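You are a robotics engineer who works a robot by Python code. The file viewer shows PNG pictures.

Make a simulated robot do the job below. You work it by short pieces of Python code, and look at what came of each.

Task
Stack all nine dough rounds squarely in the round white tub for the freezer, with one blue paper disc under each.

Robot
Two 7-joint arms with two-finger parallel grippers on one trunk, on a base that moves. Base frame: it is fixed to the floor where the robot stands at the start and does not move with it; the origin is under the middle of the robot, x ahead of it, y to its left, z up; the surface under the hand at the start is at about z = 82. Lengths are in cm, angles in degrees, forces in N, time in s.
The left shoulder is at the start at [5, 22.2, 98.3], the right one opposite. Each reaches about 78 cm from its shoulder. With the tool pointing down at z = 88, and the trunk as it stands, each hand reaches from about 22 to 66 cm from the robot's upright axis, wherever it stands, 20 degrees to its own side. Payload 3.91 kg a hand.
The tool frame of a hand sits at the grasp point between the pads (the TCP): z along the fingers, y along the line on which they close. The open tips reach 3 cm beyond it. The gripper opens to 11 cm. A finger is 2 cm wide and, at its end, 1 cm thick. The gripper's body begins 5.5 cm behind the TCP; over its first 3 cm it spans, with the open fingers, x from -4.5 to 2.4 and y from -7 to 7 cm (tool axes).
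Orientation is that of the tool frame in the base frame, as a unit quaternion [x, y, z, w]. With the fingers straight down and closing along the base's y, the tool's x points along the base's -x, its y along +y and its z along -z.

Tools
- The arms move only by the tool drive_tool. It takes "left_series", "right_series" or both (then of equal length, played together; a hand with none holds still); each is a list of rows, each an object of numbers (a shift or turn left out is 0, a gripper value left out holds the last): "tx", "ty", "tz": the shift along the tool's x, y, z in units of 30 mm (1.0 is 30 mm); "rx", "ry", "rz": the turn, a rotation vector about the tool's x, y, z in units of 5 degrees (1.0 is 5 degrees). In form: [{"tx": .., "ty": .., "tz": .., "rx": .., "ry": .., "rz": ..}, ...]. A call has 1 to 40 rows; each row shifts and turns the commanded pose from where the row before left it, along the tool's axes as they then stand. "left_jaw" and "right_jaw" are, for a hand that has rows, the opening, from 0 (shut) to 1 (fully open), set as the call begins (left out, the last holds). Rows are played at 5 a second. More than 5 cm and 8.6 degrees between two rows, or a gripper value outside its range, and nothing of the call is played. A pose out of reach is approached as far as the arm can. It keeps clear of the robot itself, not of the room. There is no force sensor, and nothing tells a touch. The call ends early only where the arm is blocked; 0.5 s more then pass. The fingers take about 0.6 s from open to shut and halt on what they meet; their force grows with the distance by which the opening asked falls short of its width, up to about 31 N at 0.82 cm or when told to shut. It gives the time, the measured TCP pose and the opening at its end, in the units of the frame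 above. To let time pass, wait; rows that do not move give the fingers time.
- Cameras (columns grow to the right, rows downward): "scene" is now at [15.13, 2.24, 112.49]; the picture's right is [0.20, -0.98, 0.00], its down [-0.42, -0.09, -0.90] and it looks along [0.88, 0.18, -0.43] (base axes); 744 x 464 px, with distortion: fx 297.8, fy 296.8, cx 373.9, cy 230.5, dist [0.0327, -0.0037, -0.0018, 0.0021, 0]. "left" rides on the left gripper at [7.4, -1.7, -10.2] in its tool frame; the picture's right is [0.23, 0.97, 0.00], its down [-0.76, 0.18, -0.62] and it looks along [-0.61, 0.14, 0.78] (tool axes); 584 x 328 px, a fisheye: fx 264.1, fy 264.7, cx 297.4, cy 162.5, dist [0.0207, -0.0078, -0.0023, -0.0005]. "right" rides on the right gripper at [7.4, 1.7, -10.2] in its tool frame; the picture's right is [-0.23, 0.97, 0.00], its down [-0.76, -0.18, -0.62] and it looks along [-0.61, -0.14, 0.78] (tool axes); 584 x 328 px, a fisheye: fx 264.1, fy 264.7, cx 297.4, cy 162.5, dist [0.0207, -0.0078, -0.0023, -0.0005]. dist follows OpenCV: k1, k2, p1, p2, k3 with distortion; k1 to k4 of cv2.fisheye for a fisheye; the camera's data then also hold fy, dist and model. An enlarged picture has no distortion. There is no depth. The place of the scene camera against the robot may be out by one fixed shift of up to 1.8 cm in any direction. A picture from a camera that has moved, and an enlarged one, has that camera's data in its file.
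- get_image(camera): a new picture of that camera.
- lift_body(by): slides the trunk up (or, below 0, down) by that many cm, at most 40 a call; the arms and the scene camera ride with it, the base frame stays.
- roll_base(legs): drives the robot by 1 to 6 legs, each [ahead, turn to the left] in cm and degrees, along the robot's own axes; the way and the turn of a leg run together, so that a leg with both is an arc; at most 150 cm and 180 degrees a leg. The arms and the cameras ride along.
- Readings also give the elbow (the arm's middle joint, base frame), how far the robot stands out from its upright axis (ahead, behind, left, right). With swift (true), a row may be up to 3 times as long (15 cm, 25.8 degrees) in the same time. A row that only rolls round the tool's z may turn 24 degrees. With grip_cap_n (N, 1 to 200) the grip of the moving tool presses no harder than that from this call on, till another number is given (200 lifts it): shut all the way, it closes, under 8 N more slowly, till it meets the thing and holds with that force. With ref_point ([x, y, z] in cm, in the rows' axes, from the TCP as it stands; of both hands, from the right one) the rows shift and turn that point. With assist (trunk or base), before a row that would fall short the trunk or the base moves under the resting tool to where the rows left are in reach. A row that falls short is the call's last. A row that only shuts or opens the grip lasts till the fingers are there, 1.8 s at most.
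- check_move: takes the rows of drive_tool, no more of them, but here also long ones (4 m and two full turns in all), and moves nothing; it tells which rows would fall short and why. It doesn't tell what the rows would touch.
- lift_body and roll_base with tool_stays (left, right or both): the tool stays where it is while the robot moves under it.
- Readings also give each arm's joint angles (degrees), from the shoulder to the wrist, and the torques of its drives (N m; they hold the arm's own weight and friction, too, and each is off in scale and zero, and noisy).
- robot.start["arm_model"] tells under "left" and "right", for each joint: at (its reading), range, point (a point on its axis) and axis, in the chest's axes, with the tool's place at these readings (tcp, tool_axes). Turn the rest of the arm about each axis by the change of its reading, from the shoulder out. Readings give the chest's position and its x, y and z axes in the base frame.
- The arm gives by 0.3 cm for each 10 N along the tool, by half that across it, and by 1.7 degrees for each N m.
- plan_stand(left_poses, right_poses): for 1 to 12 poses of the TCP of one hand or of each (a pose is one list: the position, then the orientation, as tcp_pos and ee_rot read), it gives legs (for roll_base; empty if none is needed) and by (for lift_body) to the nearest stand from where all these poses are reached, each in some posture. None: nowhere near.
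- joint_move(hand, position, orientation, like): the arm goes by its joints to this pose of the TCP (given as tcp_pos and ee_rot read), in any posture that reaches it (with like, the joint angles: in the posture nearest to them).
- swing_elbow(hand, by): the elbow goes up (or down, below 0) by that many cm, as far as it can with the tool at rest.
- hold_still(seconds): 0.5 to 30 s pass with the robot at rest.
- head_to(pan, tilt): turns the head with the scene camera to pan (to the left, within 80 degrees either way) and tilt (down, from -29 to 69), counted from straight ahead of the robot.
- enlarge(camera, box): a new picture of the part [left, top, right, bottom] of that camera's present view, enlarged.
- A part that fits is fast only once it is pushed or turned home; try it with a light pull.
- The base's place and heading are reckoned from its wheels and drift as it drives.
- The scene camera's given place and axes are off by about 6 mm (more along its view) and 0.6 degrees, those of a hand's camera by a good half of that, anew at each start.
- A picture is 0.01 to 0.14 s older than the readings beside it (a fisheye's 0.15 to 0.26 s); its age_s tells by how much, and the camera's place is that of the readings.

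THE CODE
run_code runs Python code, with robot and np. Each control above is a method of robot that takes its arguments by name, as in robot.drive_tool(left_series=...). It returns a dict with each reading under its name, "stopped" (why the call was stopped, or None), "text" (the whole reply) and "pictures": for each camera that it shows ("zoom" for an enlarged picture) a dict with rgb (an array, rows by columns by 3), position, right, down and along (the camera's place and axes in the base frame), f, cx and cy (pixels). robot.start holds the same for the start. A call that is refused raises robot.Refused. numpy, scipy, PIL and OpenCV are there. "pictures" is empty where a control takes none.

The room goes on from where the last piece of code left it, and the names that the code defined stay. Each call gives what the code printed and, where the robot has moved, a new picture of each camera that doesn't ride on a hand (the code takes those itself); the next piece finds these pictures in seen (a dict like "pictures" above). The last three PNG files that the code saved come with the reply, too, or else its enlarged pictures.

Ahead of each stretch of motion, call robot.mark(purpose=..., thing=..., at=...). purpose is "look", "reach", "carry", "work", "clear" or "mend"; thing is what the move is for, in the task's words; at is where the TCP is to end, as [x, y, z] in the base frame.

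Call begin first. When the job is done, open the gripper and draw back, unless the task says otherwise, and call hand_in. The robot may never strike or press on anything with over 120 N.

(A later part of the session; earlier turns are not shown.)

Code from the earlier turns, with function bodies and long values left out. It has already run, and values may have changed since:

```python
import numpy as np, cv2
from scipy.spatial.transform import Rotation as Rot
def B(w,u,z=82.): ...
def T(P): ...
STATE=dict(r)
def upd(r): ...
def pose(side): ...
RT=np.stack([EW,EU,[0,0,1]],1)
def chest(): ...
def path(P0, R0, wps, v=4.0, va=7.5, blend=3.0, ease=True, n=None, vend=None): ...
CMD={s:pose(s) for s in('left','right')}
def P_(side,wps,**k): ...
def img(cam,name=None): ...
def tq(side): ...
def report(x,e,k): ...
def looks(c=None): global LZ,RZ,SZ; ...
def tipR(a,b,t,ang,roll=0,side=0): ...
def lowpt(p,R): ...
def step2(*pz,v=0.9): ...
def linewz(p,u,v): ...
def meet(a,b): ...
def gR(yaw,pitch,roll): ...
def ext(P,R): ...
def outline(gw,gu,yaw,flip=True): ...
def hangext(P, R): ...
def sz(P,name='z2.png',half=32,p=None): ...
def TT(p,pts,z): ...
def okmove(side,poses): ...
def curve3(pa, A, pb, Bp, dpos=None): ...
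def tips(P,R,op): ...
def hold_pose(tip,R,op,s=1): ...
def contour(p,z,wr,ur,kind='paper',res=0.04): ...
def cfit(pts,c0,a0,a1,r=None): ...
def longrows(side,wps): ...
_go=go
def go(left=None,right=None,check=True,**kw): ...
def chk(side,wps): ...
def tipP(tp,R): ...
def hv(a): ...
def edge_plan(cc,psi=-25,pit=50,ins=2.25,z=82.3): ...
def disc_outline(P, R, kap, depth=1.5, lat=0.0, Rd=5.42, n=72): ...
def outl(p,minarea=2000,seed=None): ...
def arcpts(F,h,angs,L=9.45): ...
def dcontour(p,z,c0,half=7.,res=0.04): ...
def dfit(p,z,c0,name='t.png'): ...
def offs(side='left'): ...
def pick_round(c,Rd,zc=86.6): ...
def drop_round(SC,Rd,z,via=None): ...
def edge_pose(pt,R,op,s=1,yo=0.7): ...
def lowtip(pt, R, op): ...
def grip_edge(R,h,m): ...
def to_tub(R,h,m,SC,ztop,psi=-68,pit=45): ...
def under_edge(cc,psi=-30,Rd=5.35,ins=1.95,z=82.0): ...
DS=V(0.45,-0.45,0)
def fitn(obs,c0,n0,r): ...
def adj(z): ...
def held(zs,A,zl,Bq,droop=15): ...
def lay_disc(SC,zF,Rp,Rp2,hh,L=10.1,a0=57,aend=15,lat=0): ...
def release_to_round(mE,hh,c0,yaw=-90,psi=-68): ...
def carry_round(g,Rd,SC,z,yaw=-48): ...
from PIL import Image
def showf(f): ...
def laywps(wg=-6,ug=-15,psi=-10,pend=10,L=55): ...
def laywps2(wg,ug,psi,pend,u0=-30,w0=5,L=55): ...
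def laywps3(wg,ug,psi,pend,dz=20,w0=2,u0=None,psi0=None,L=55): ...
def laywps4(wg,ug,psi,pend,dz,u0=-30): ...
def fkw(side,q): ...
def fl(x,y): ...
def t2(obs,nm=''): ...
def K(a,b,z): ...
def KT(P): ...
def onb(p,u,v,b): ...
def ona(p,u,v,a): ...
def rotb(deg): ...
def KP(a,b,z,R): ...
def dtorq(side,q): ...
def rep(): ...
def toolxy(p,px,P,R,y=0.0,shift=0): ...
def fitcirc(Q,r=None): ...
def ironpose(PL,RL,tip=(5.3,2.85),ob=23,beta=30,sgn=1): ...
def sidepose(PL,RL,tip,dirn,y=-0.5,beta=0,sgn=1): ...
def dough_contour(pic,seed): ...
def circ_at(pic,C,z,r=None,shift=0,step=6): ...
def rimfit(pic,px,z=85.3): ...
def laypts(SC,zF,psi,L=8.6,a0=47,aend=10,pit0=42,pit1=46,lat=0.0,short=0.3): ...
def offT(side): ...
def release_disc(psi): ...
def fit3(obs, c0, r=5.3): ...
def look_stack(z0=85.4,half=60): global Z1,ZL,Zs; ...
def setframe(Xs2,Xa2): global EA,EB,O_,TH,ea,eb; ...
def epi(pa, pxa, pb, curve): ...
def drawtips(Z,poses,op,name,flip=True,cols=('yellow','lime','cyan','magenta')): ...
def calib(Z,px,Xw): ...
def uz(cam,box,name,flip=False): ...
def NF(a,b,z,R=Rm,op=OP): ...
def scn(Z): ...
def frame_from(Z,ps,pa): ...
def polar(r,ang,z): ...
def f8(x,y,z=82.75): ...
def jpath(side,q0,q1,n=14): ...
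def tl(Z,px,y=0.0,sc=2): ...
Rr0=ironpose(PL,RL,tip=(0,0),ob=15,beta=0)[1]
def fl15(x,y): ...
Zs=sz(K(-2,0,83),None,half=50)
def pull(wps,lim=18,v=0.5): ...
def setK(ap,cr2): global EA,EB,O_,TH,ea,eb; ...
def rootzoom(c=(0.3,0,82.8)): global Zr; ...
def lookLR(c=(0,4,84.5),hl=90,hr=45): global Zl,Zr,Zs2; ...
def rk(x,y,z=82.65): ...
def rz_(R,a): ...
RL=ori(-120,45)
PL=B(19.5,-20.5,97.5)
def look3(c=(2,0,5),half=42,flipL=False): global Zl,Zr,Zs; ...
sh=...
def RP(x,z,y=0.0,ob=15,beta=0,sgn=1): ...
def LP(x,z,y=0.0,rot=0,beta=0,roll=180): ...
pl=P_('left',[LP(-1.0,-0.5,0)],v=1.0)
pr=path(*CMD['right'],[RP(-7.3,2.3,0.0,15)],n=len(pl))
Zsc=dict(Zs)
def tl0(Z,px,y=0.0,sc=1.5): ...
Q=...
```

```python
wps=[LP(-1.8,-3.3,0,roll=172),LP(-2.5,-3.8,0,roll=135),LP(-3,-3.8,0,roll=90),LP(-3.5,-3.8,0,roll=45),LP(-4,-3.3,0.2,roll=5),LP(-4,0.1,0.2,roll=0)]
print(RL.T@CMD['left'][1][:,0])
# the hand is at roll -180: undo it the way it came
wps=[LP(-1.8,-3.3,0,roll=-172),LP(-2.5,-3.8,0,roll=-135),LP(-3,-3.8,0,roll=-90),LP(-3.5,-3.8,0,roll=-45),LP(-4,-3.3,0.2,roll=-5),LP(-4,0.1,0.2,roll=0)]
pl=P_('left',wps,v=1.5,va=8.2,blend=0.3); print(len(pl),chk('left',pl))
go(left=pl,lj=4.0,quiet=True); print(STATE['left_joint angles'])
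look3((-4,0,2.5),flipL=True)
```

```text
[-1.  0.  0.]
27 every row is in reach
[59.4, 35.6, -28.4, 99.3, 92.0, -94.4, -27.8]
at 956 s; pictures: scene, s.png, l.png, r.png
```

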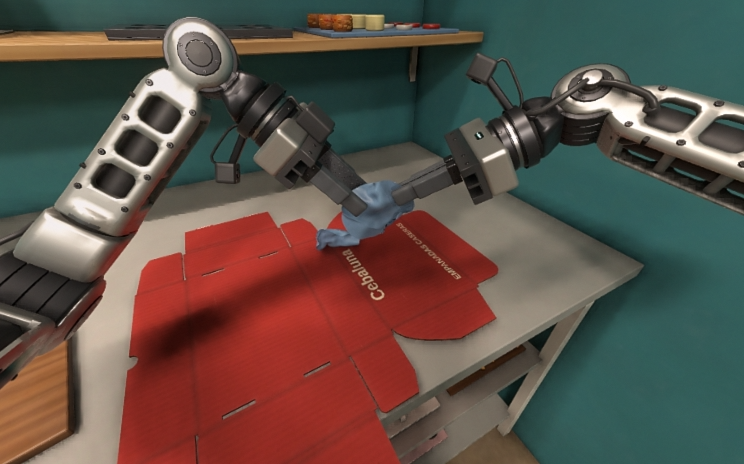

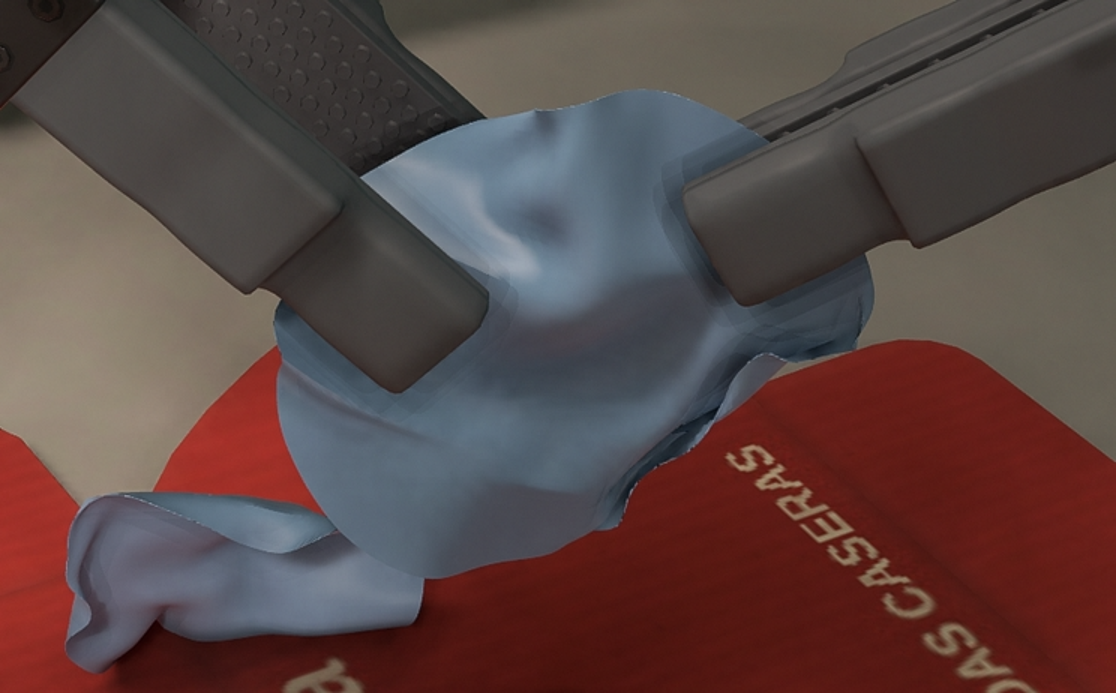

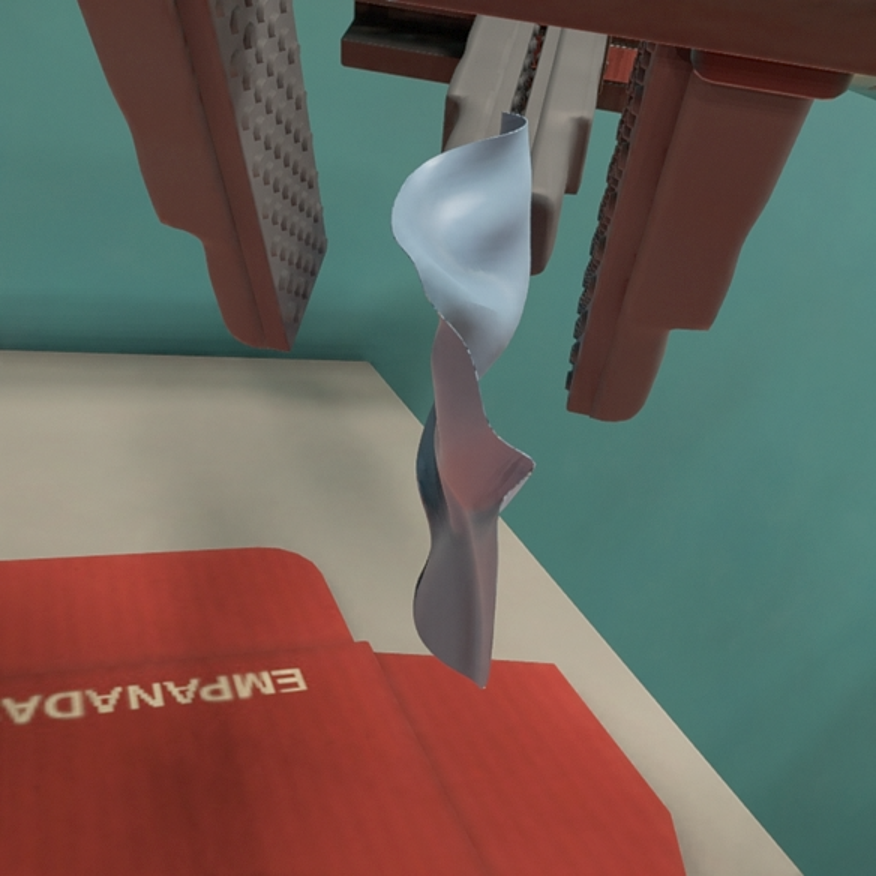

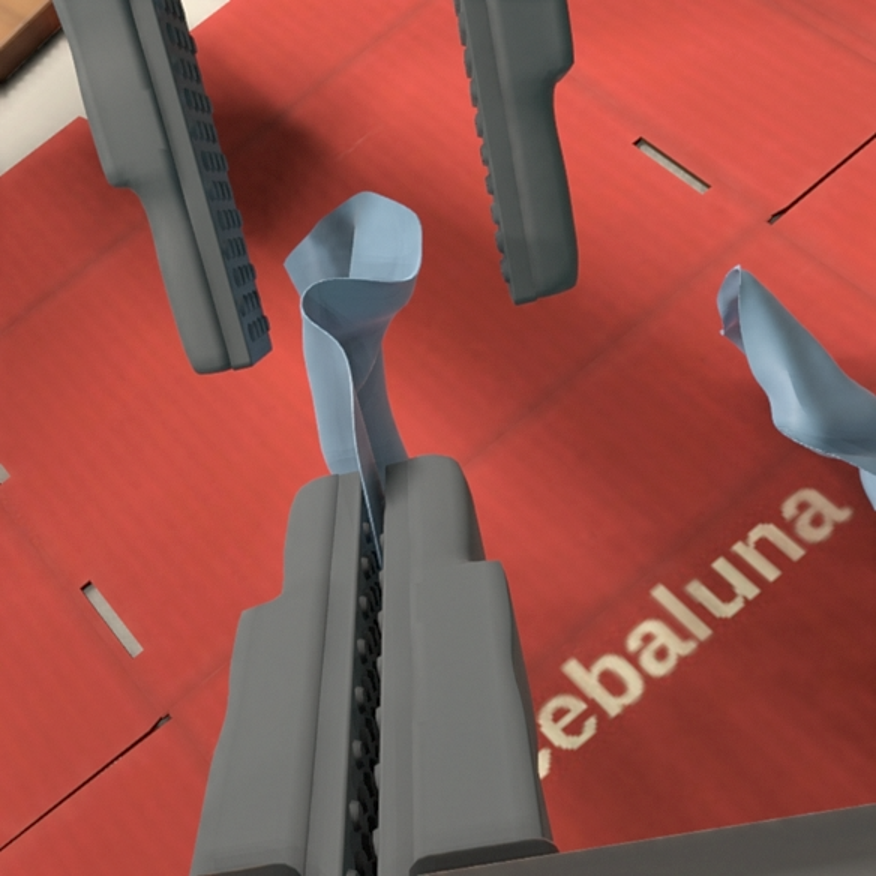

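```python
go(left=P_('left',[LP(-5.5,3.3,0.0,roll=0)],v=1.5),quiet=True)
go(left=[CMD['left']],lj=0,cap=3,quiet=True); print(STATE['left_width'],STATE['right_width'])
T0l=tq('left').copy(); T0r=tq('right').copy()
look3((-4,0,2.5),flipL=True); Image.open('s.png').save('s0.png')
_go(left=P_('left',[LP(-1.5,3.9,0.0,roll=0),LP(3.2,4.8,0.0,roll=0)],v=0.7,blend=0.3),quiet=True); rep()
look3((-4,0,2.8),flipL=True); Image.open('s0.png').save('s0.png'); Image.open('s.png').save('s.png'); Image.open('r.png').save('r.png')
```

```text
0.15 0.17
L tip [-15.91  -0.3   91.92] off [-0.13  0.16  0.08] w 0.02 F [ 0.6 -8.4  0.2] | R off [-0.13  0.01  0.15] F [-1.3  0.1  0.3]
at 964 s; pictures: scene, s0.png, s.png, r.png
```

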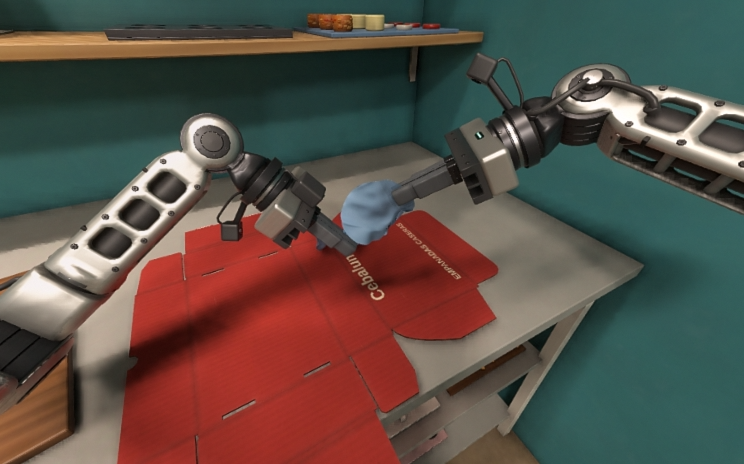

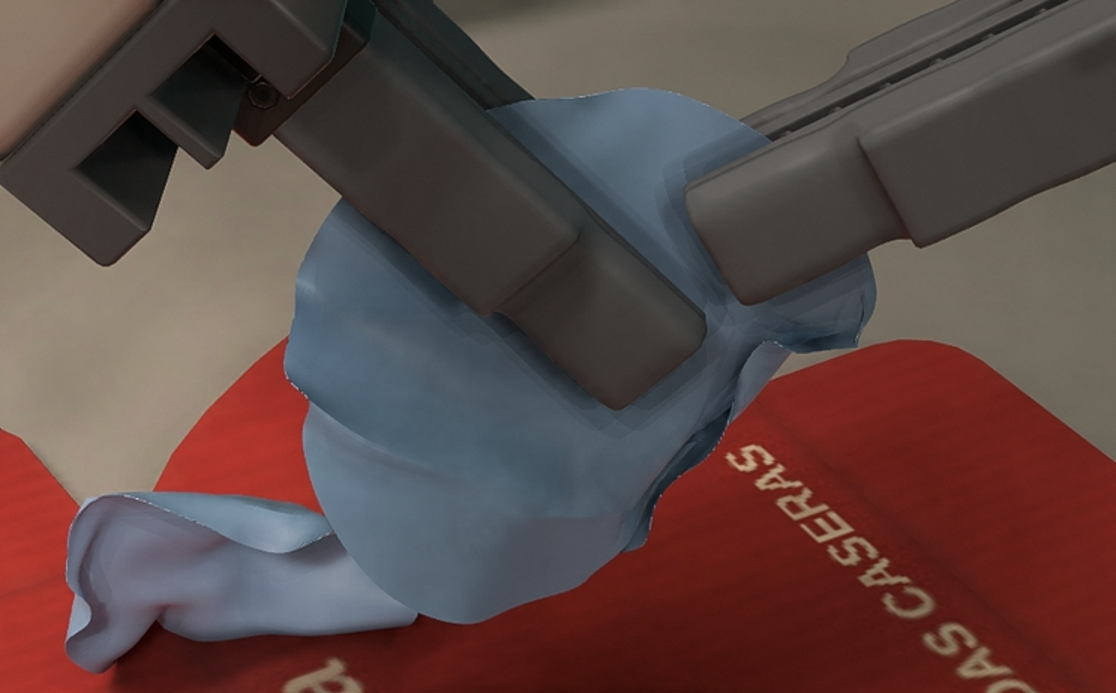

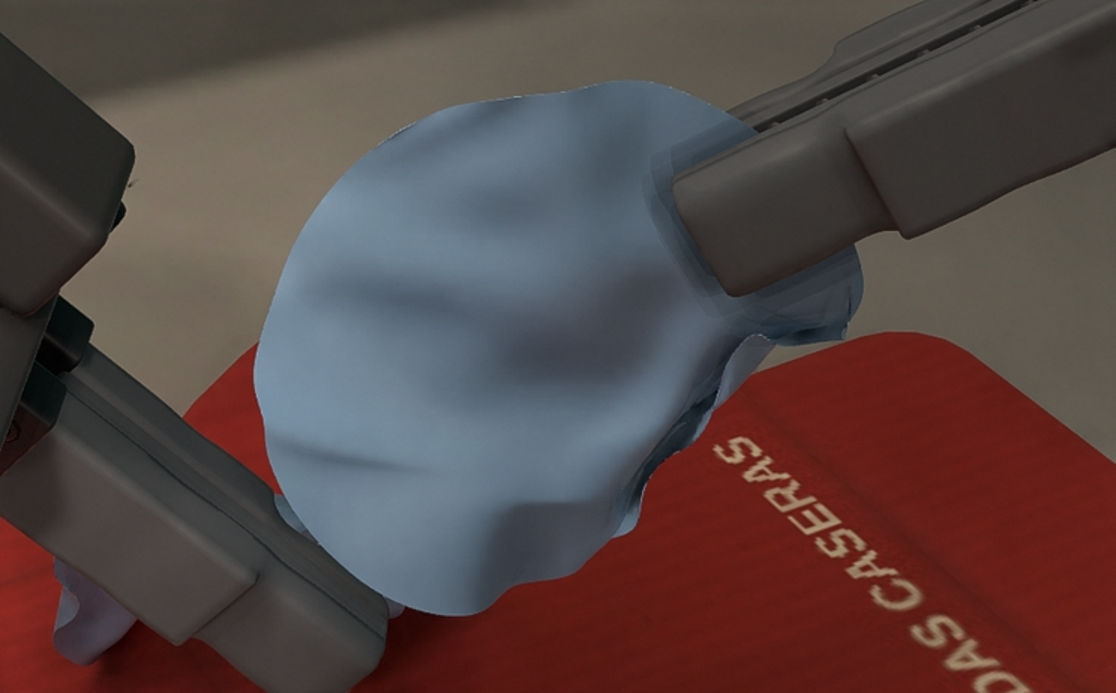

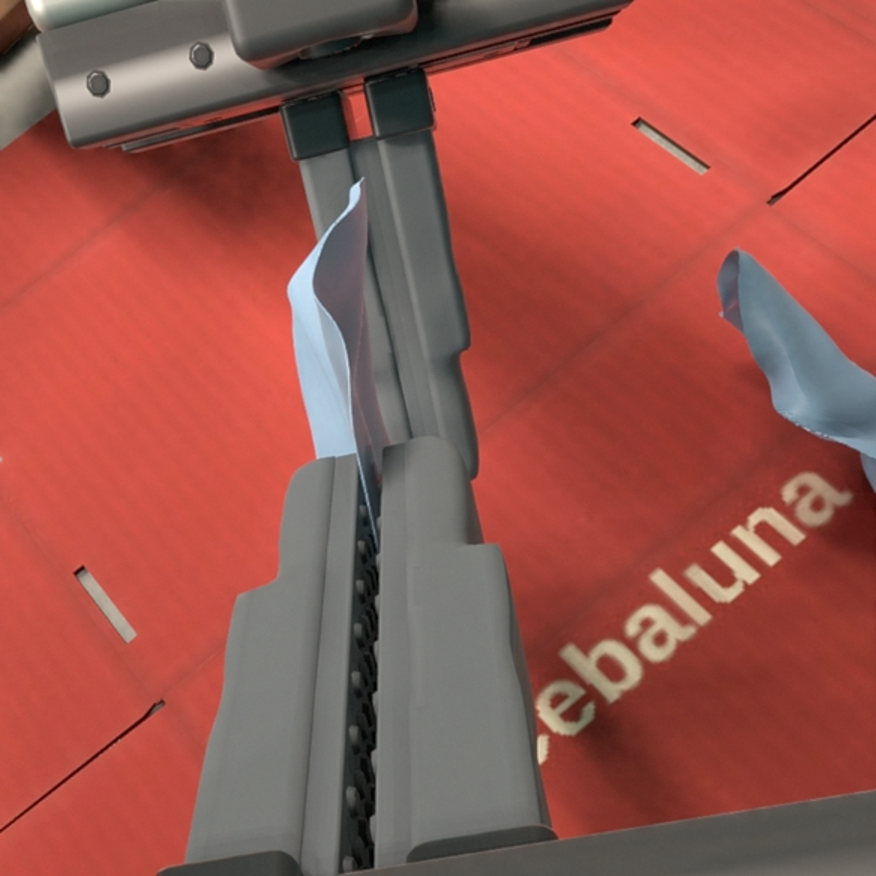

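```python
go(left=[CMD['left']]+P_('left',[LP(2.6,2.0,0,roll=0),LP(-1.0,-0.3,-0.2,roll=0),LP(-3.9,0.0,-0.2,roll=0)],v=2,blend=1),lj=4.0,quiet=True)
look3((-4,0,2.8),flipL=True)
Zsc=dict(Zs); Zsc['position']=np.array(Zs['position'])+RT@sh
```

```text
at 966 s; pictures: scene, s.png, l.png, r.png
```

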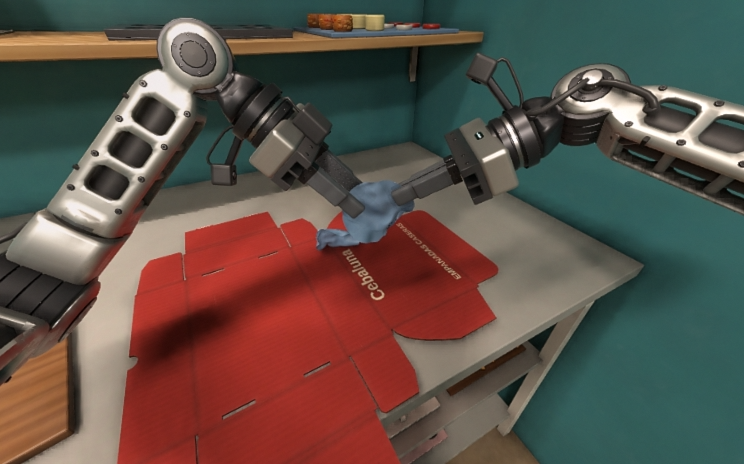

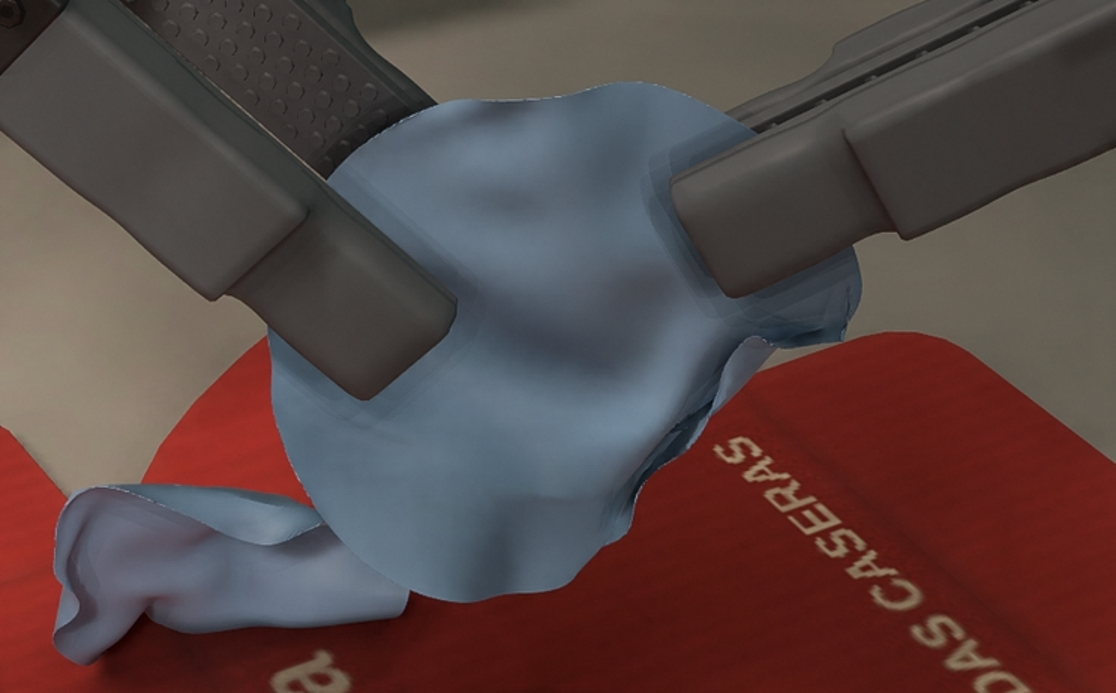

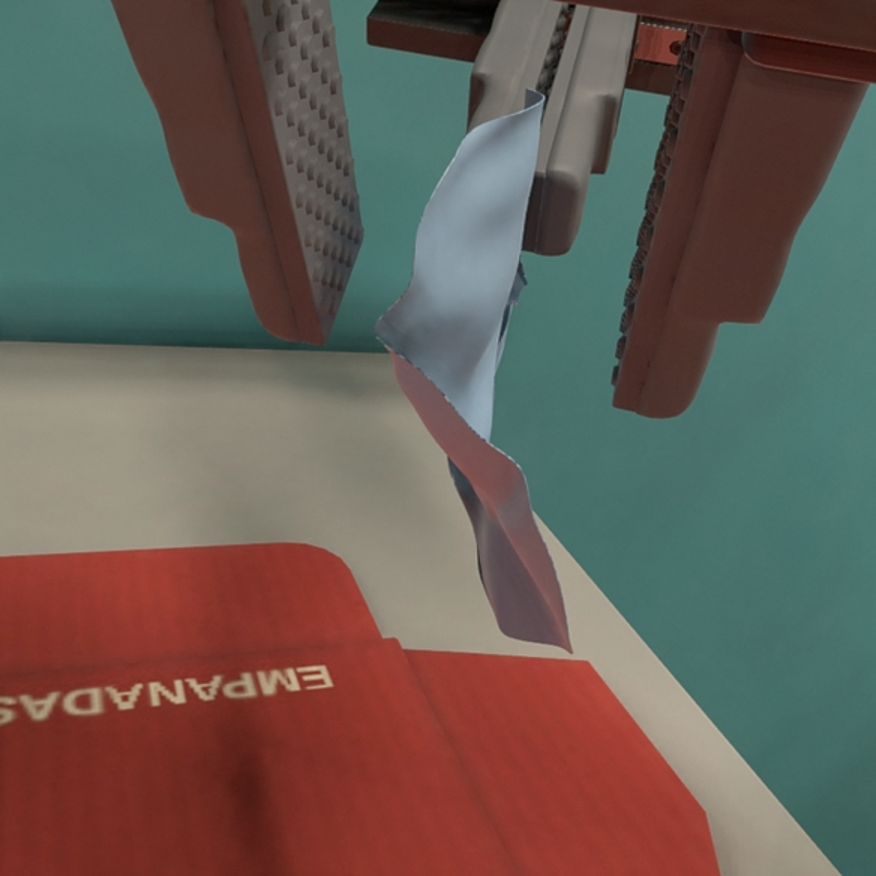

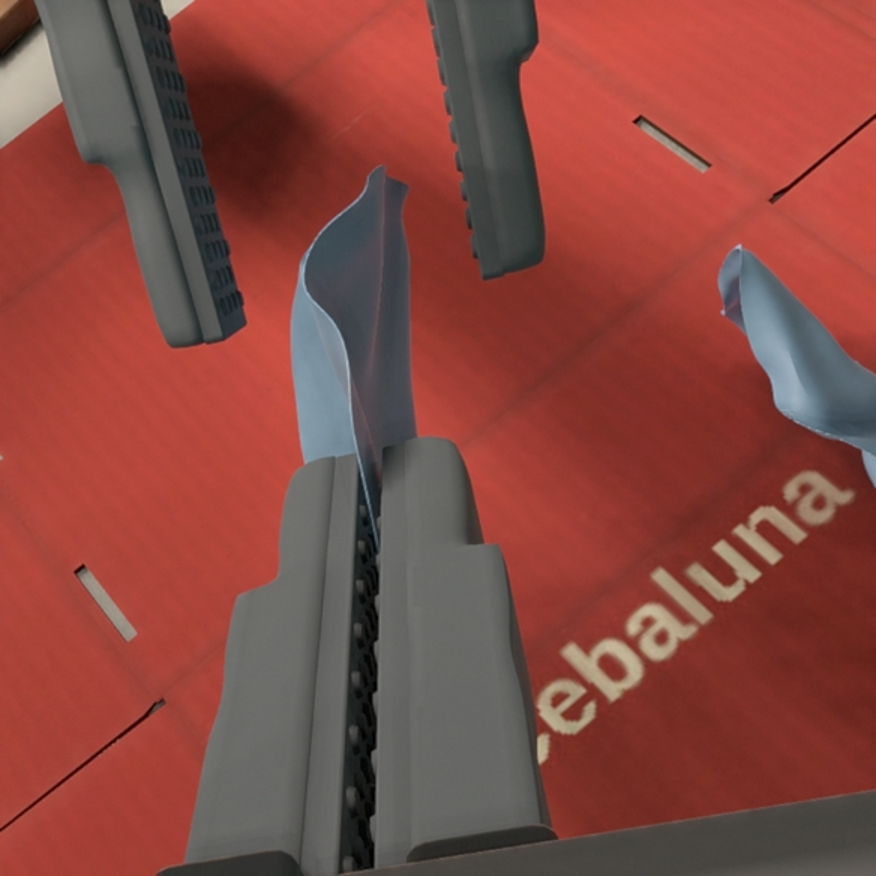

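```python
go(left=[CMD['left']],lj=0,cap=200,quiet=True); print(STATE['left_width'])
go(right=[CMD['right']]+P_('right',[RP(-5,2.4,-0.2,5),RP(-1.0,2.6,-0.2,0)],v=1.5,va=5,blend=0.8),rj=3.8,quiet=True)
look3((-4,0,3.2),flipL=True); Image.open('s.png').save('s0.png')
go(right=[CMD['right']],rj=0,cap=3,quiet=True); print(STATE['left_width'],STATE['right_width'])
look3((-4,0,3.2),flipL=True); Image.open('s0.png').save('s0.png'); Image.open('s.png').save('s.png'); Image.open('l.png').save('l.png')
```

```text
0.16
0.16 0.16
at 972 s; pictures: scene, s0.png, s.png, l.png
```

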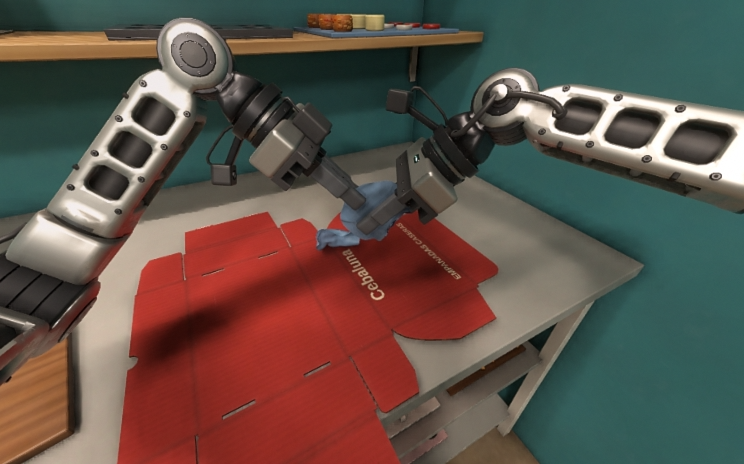

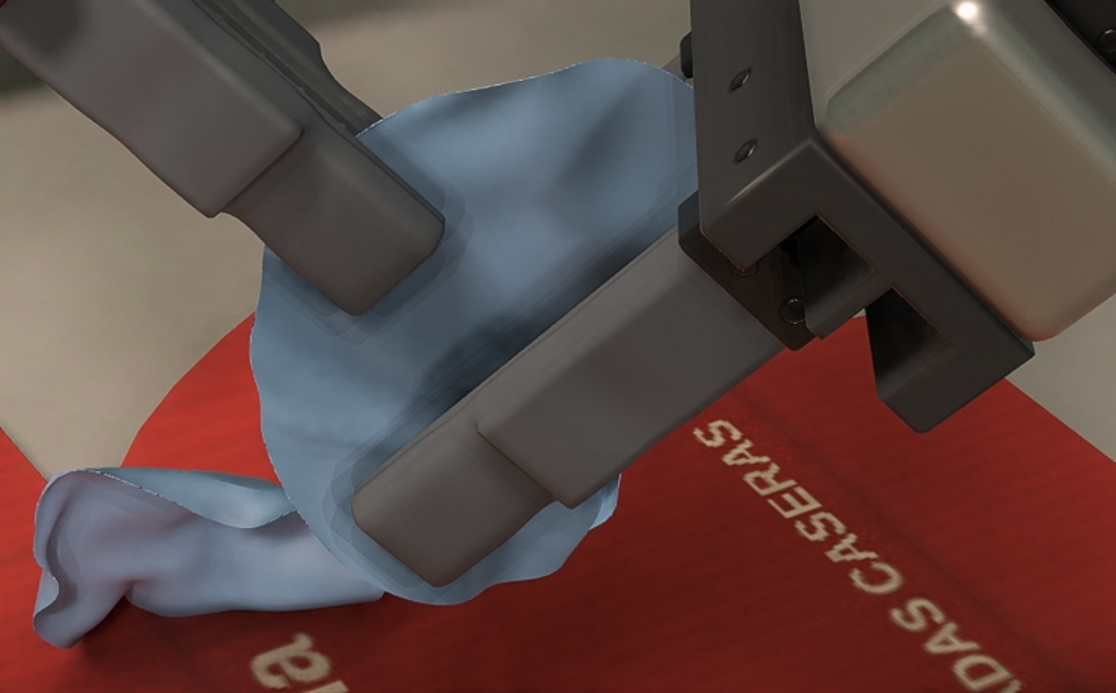

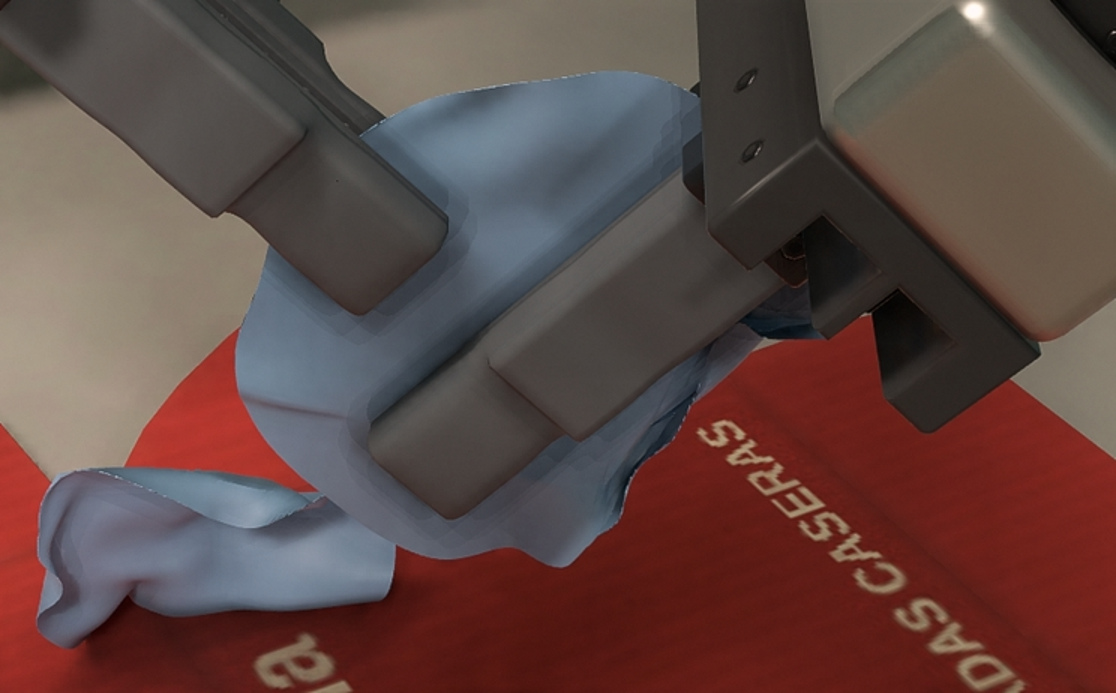

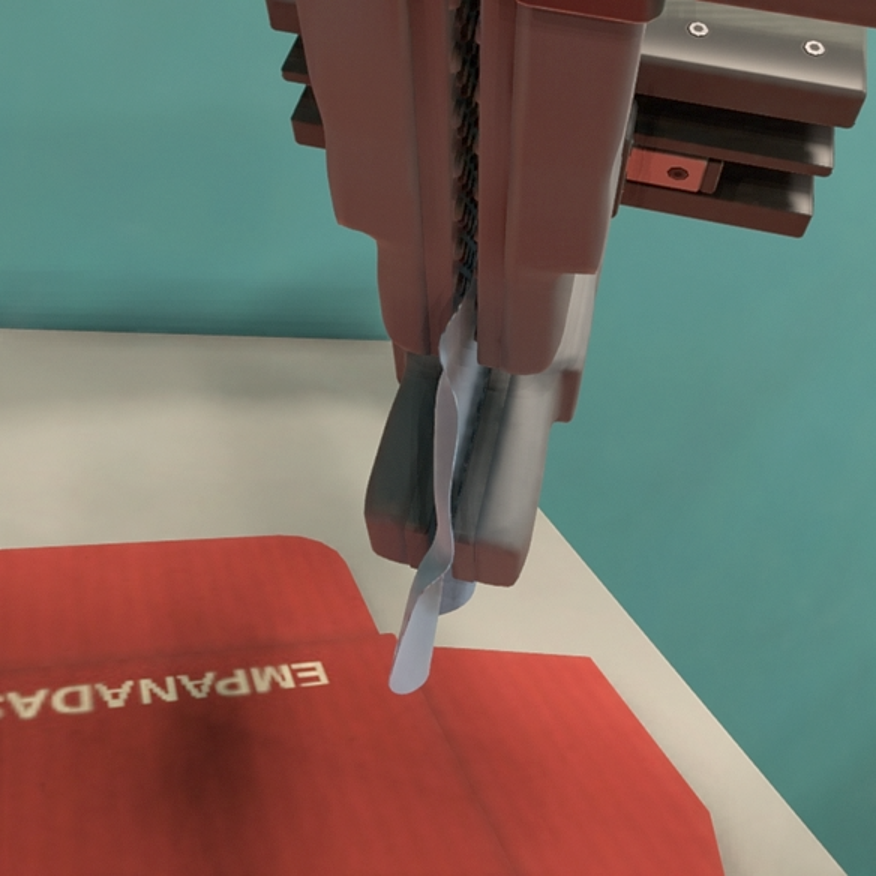

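```python
T0l=tq('left').copy(); T0r=tq('right').copy()
_go(right=P_('right',[RP(-0.6,6.0,-0.2,0)],v=0.45),quiet=True); rep(); print(STATE['right_width'])
look3((-4,0,4),flipL=True); Image.open('s.png').save('s.png'); Image.open('l.png').save('l.png')
```

```text
L tip [-17.08   0.99 100.06] off [-0.23  0.09 -0.19] w 0.16 F [-3.  -5.1 -5.9] | R off [-0.12  0.36  0.38] F [2.1 3.9 5.6]
0.19
at 974 s; pictures: scene, r.png, s.png, l.png
```

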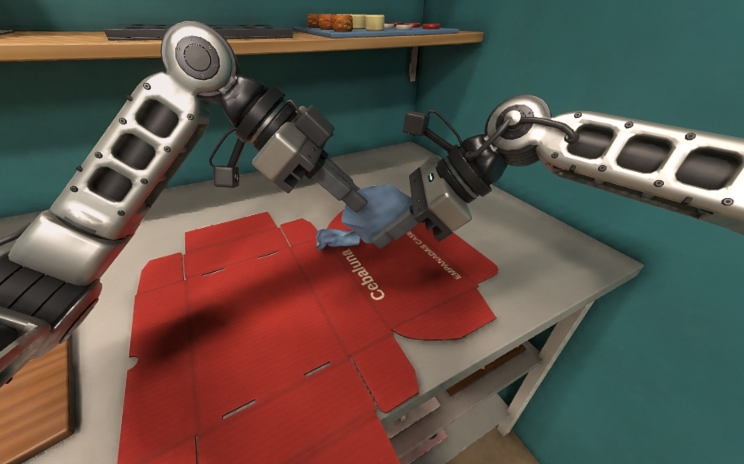

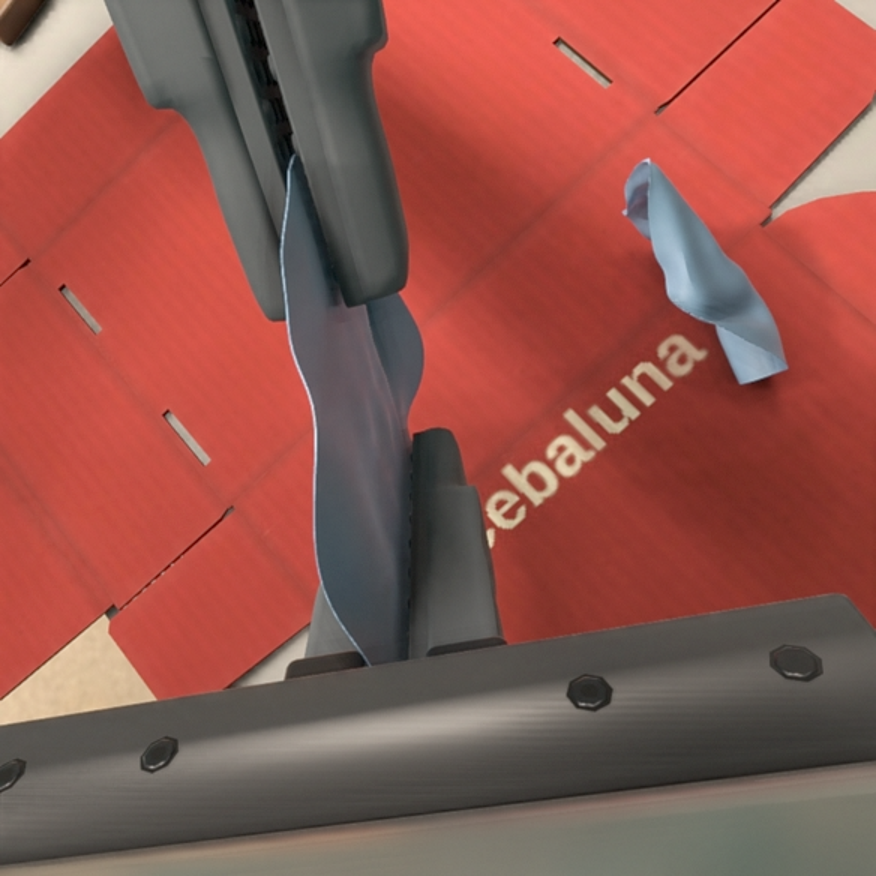

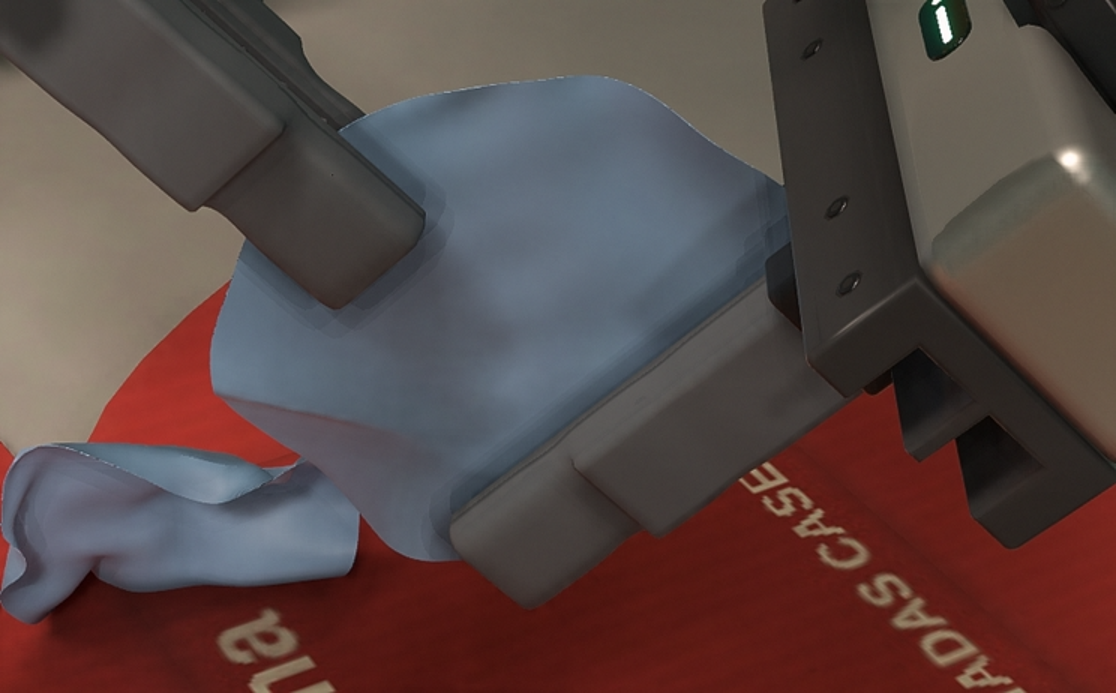

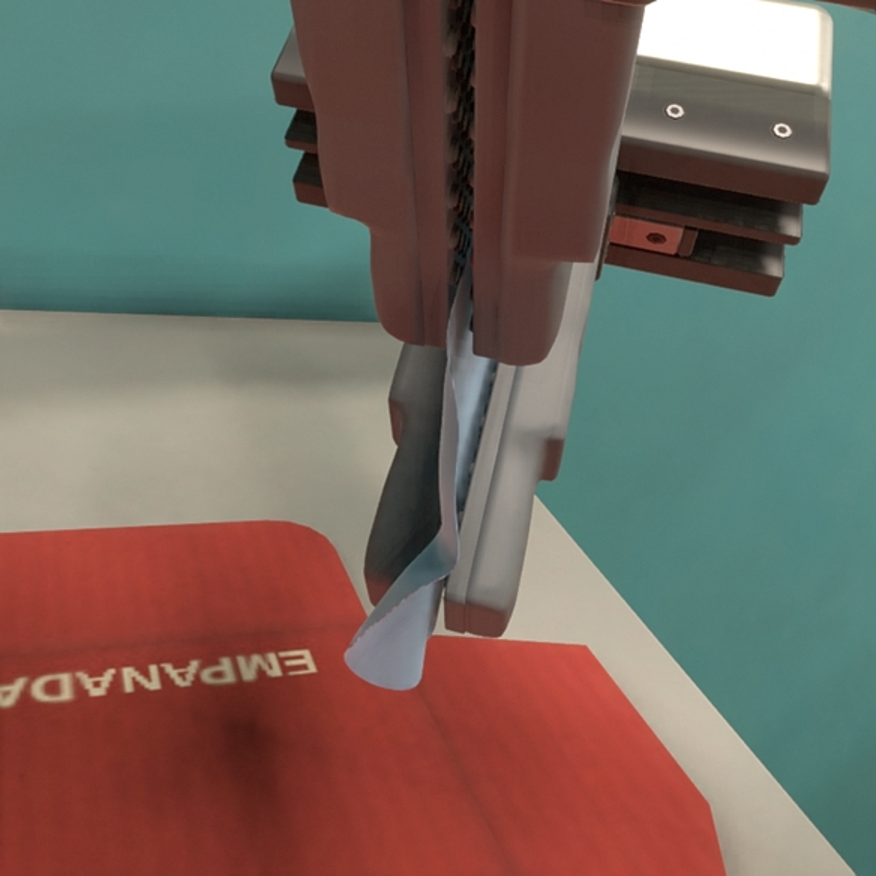

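```python
_go(right=P_('right',[RP(-0.5,8.0,-0.2,0)],v=0.45),quiet=True); rep(); print(STATE['right_width'])
look3((-4,0,4),flipL=True); Image.open('s.png').save('s0.png')
_go(right=P_('right',[RP(-0.5,10.8,-0.2,0)],v=0.6),quiet=True); rep(); print(STATE['right_width'])
look3((-4,0,3.5),flipL=True); Image.open('s0.png').save('s0.png'); Image.open('s.png').save('s.png'); Image.open('l.png').save('l.png')
```

```text
L tip [-17.     0.84 100.2 ] off [-0.15  0.25 -0.06] w 0.16 F [-1.8 -3.4 -3.3] | R off [-0.25  0.09  0.2 ] F [2.1 2.2 3.8]
0.17
L tip [-16.82   0.82 100.31] off [0.03 0.29 0.05] w 0.16 F [ 0.2 -0.3 -0.2] | R off [-0.21  0.05 -0.04] F [ 0.1 -0.5 -0.6]
0.07
at 978 s; pictures: scene, s0.png, s.png, l.png
```

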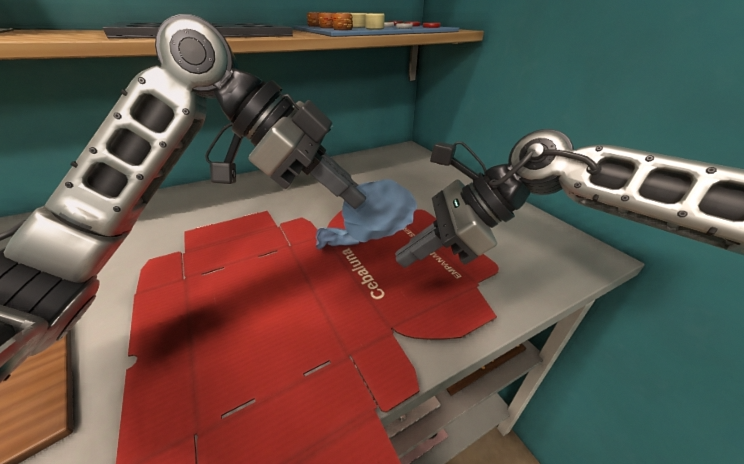

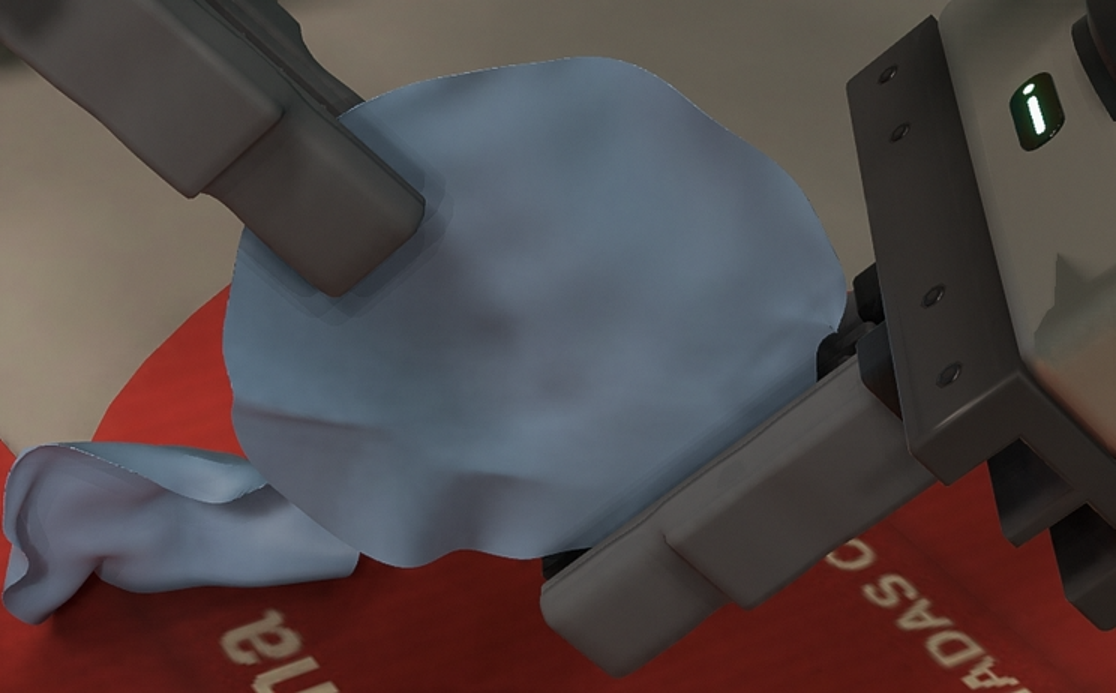

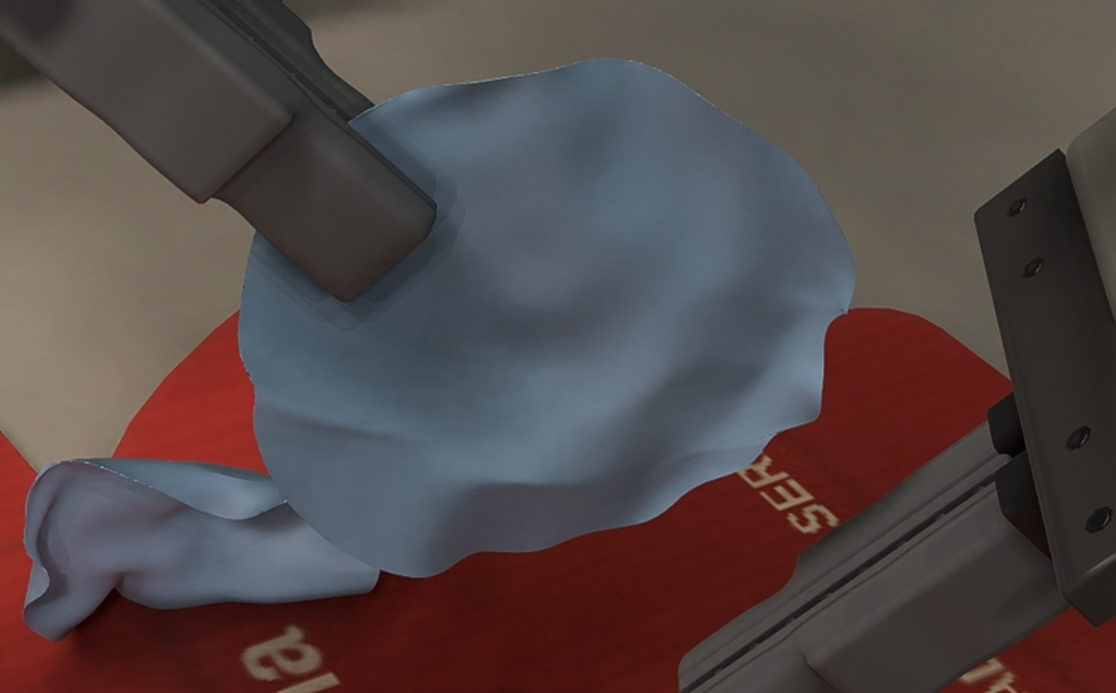

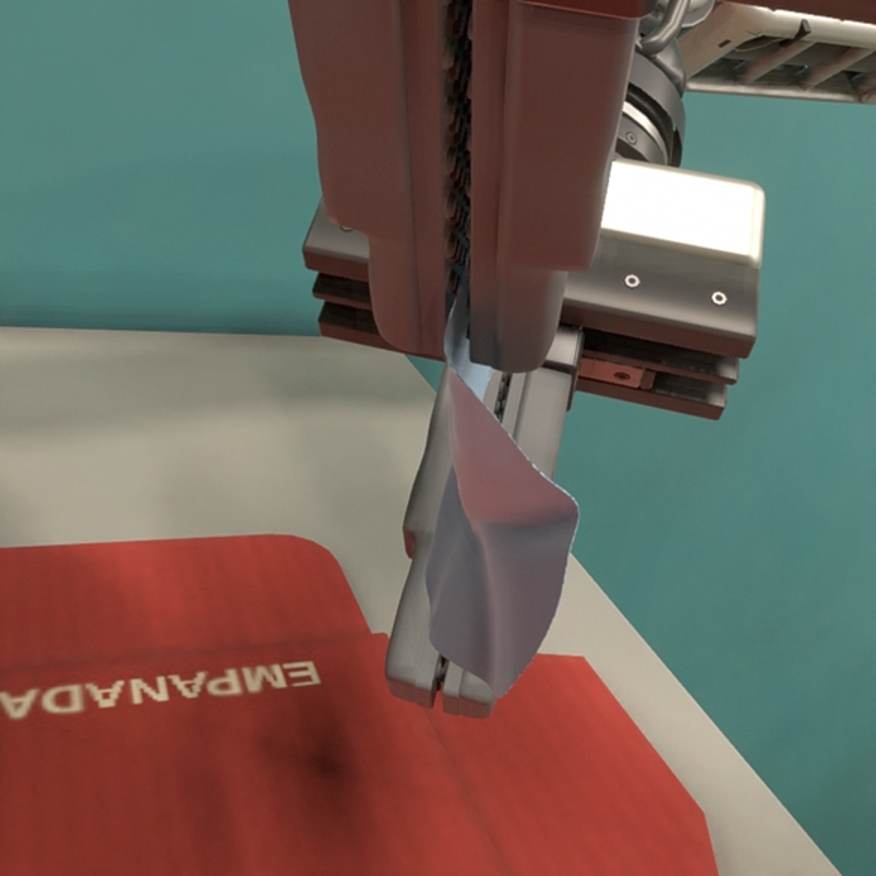

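```python
Zsc=dict(Zs); Zsc['position']=np.array(Zs['position'])+RT@sh
Q=tl0(Zsc,[(370,112),(480,80),(610,58),(700,100),(800,180),(855,280),(820,415),(750,465),(650,520),(530,551),(420,577),(300,520),(252,400),(243,300)],-0.2); print(Q)
print(fitcirc(Q))
Image.open('r.png').save('r.png')
```

```text
[[-5.11 -1.81]
 [-6.73 -1.  ]
 [-8.42  0.12]
 [-8.92  1.6 ]
 [-9.1   3.73]
 [-8.54  5.74]
 [-6.41  7.36]
 [-4.87  7.32]
 [-2.85  7.  ]
 [-0.86  6.04]
 [ 0.95  5.1 ]
 [ 1.56  2.78]
 [ 0.26  0.51]
 [-1.11 -0.91]]
(array([-4.05,  2.8 ,  4.96]), array([-0.23, -0.31,  0.17,  0.06,  0.18,  0.41,  0.18, -0.36, -0.59, -0.41,  0.55,  0.66, -0.07, -0.22]))
at 978 s; pictures: r.png
```

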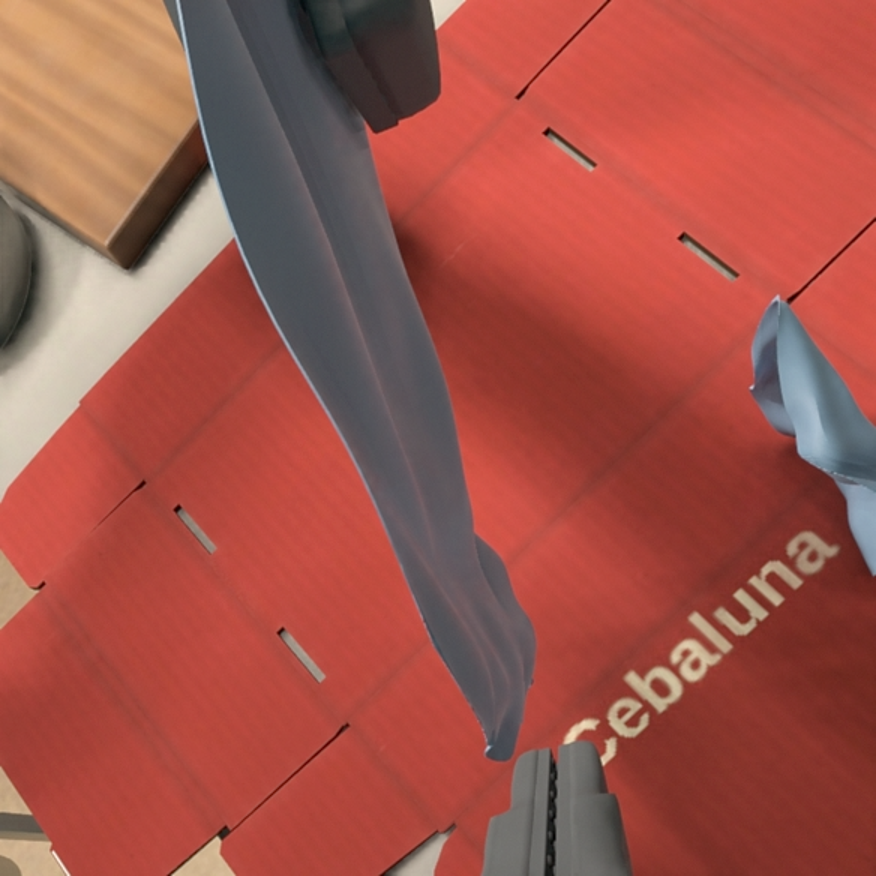

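```python
robot.mark(purpose='clear',thing='blue paper disc',at=B(6,-39,99).tolist())
go(right=P_('right',[(CMD['right'][0]+0.7*RL[:,2]-4*CMD['right'][1][:,2],CMD['right'][1]),(B(6,-39,99),Rr0)],v=3.0,blend=1.5),rj=6,cap=200,quiet=True)
robot.mark(purpose='carry',thing='blue paper disc',at=B(5.6,26,92).tolist())
r=upd(robot.roll_base(legs=[[-17,0]])); print(r['stopped'],STATE['robot x, y, heading'])
r=upd(robot.head_to(pan=55,tilt=42))
for s in CMD: CMD[s]=pose(s)
print(T(pose('left')[0]),STATE['left_joint angles'],chest()[0])
p=img('scene'); Z1=sz(B(5.5,23.4,85.5),'z0.png',half=60,p=p)
Zs=dict(Z1); Zs['position']=np.array(Z1['position'])+DS
```

```text
None [1.44, 11.23, -27.9]
[  6.32  -9.98 102.44] [59.6, 36.6, -28.6, 100.2, 93.1, -94.0, -27.3] [  1.52  11.34 107.91]
at 983 s; pictures: scene, z0.png
```

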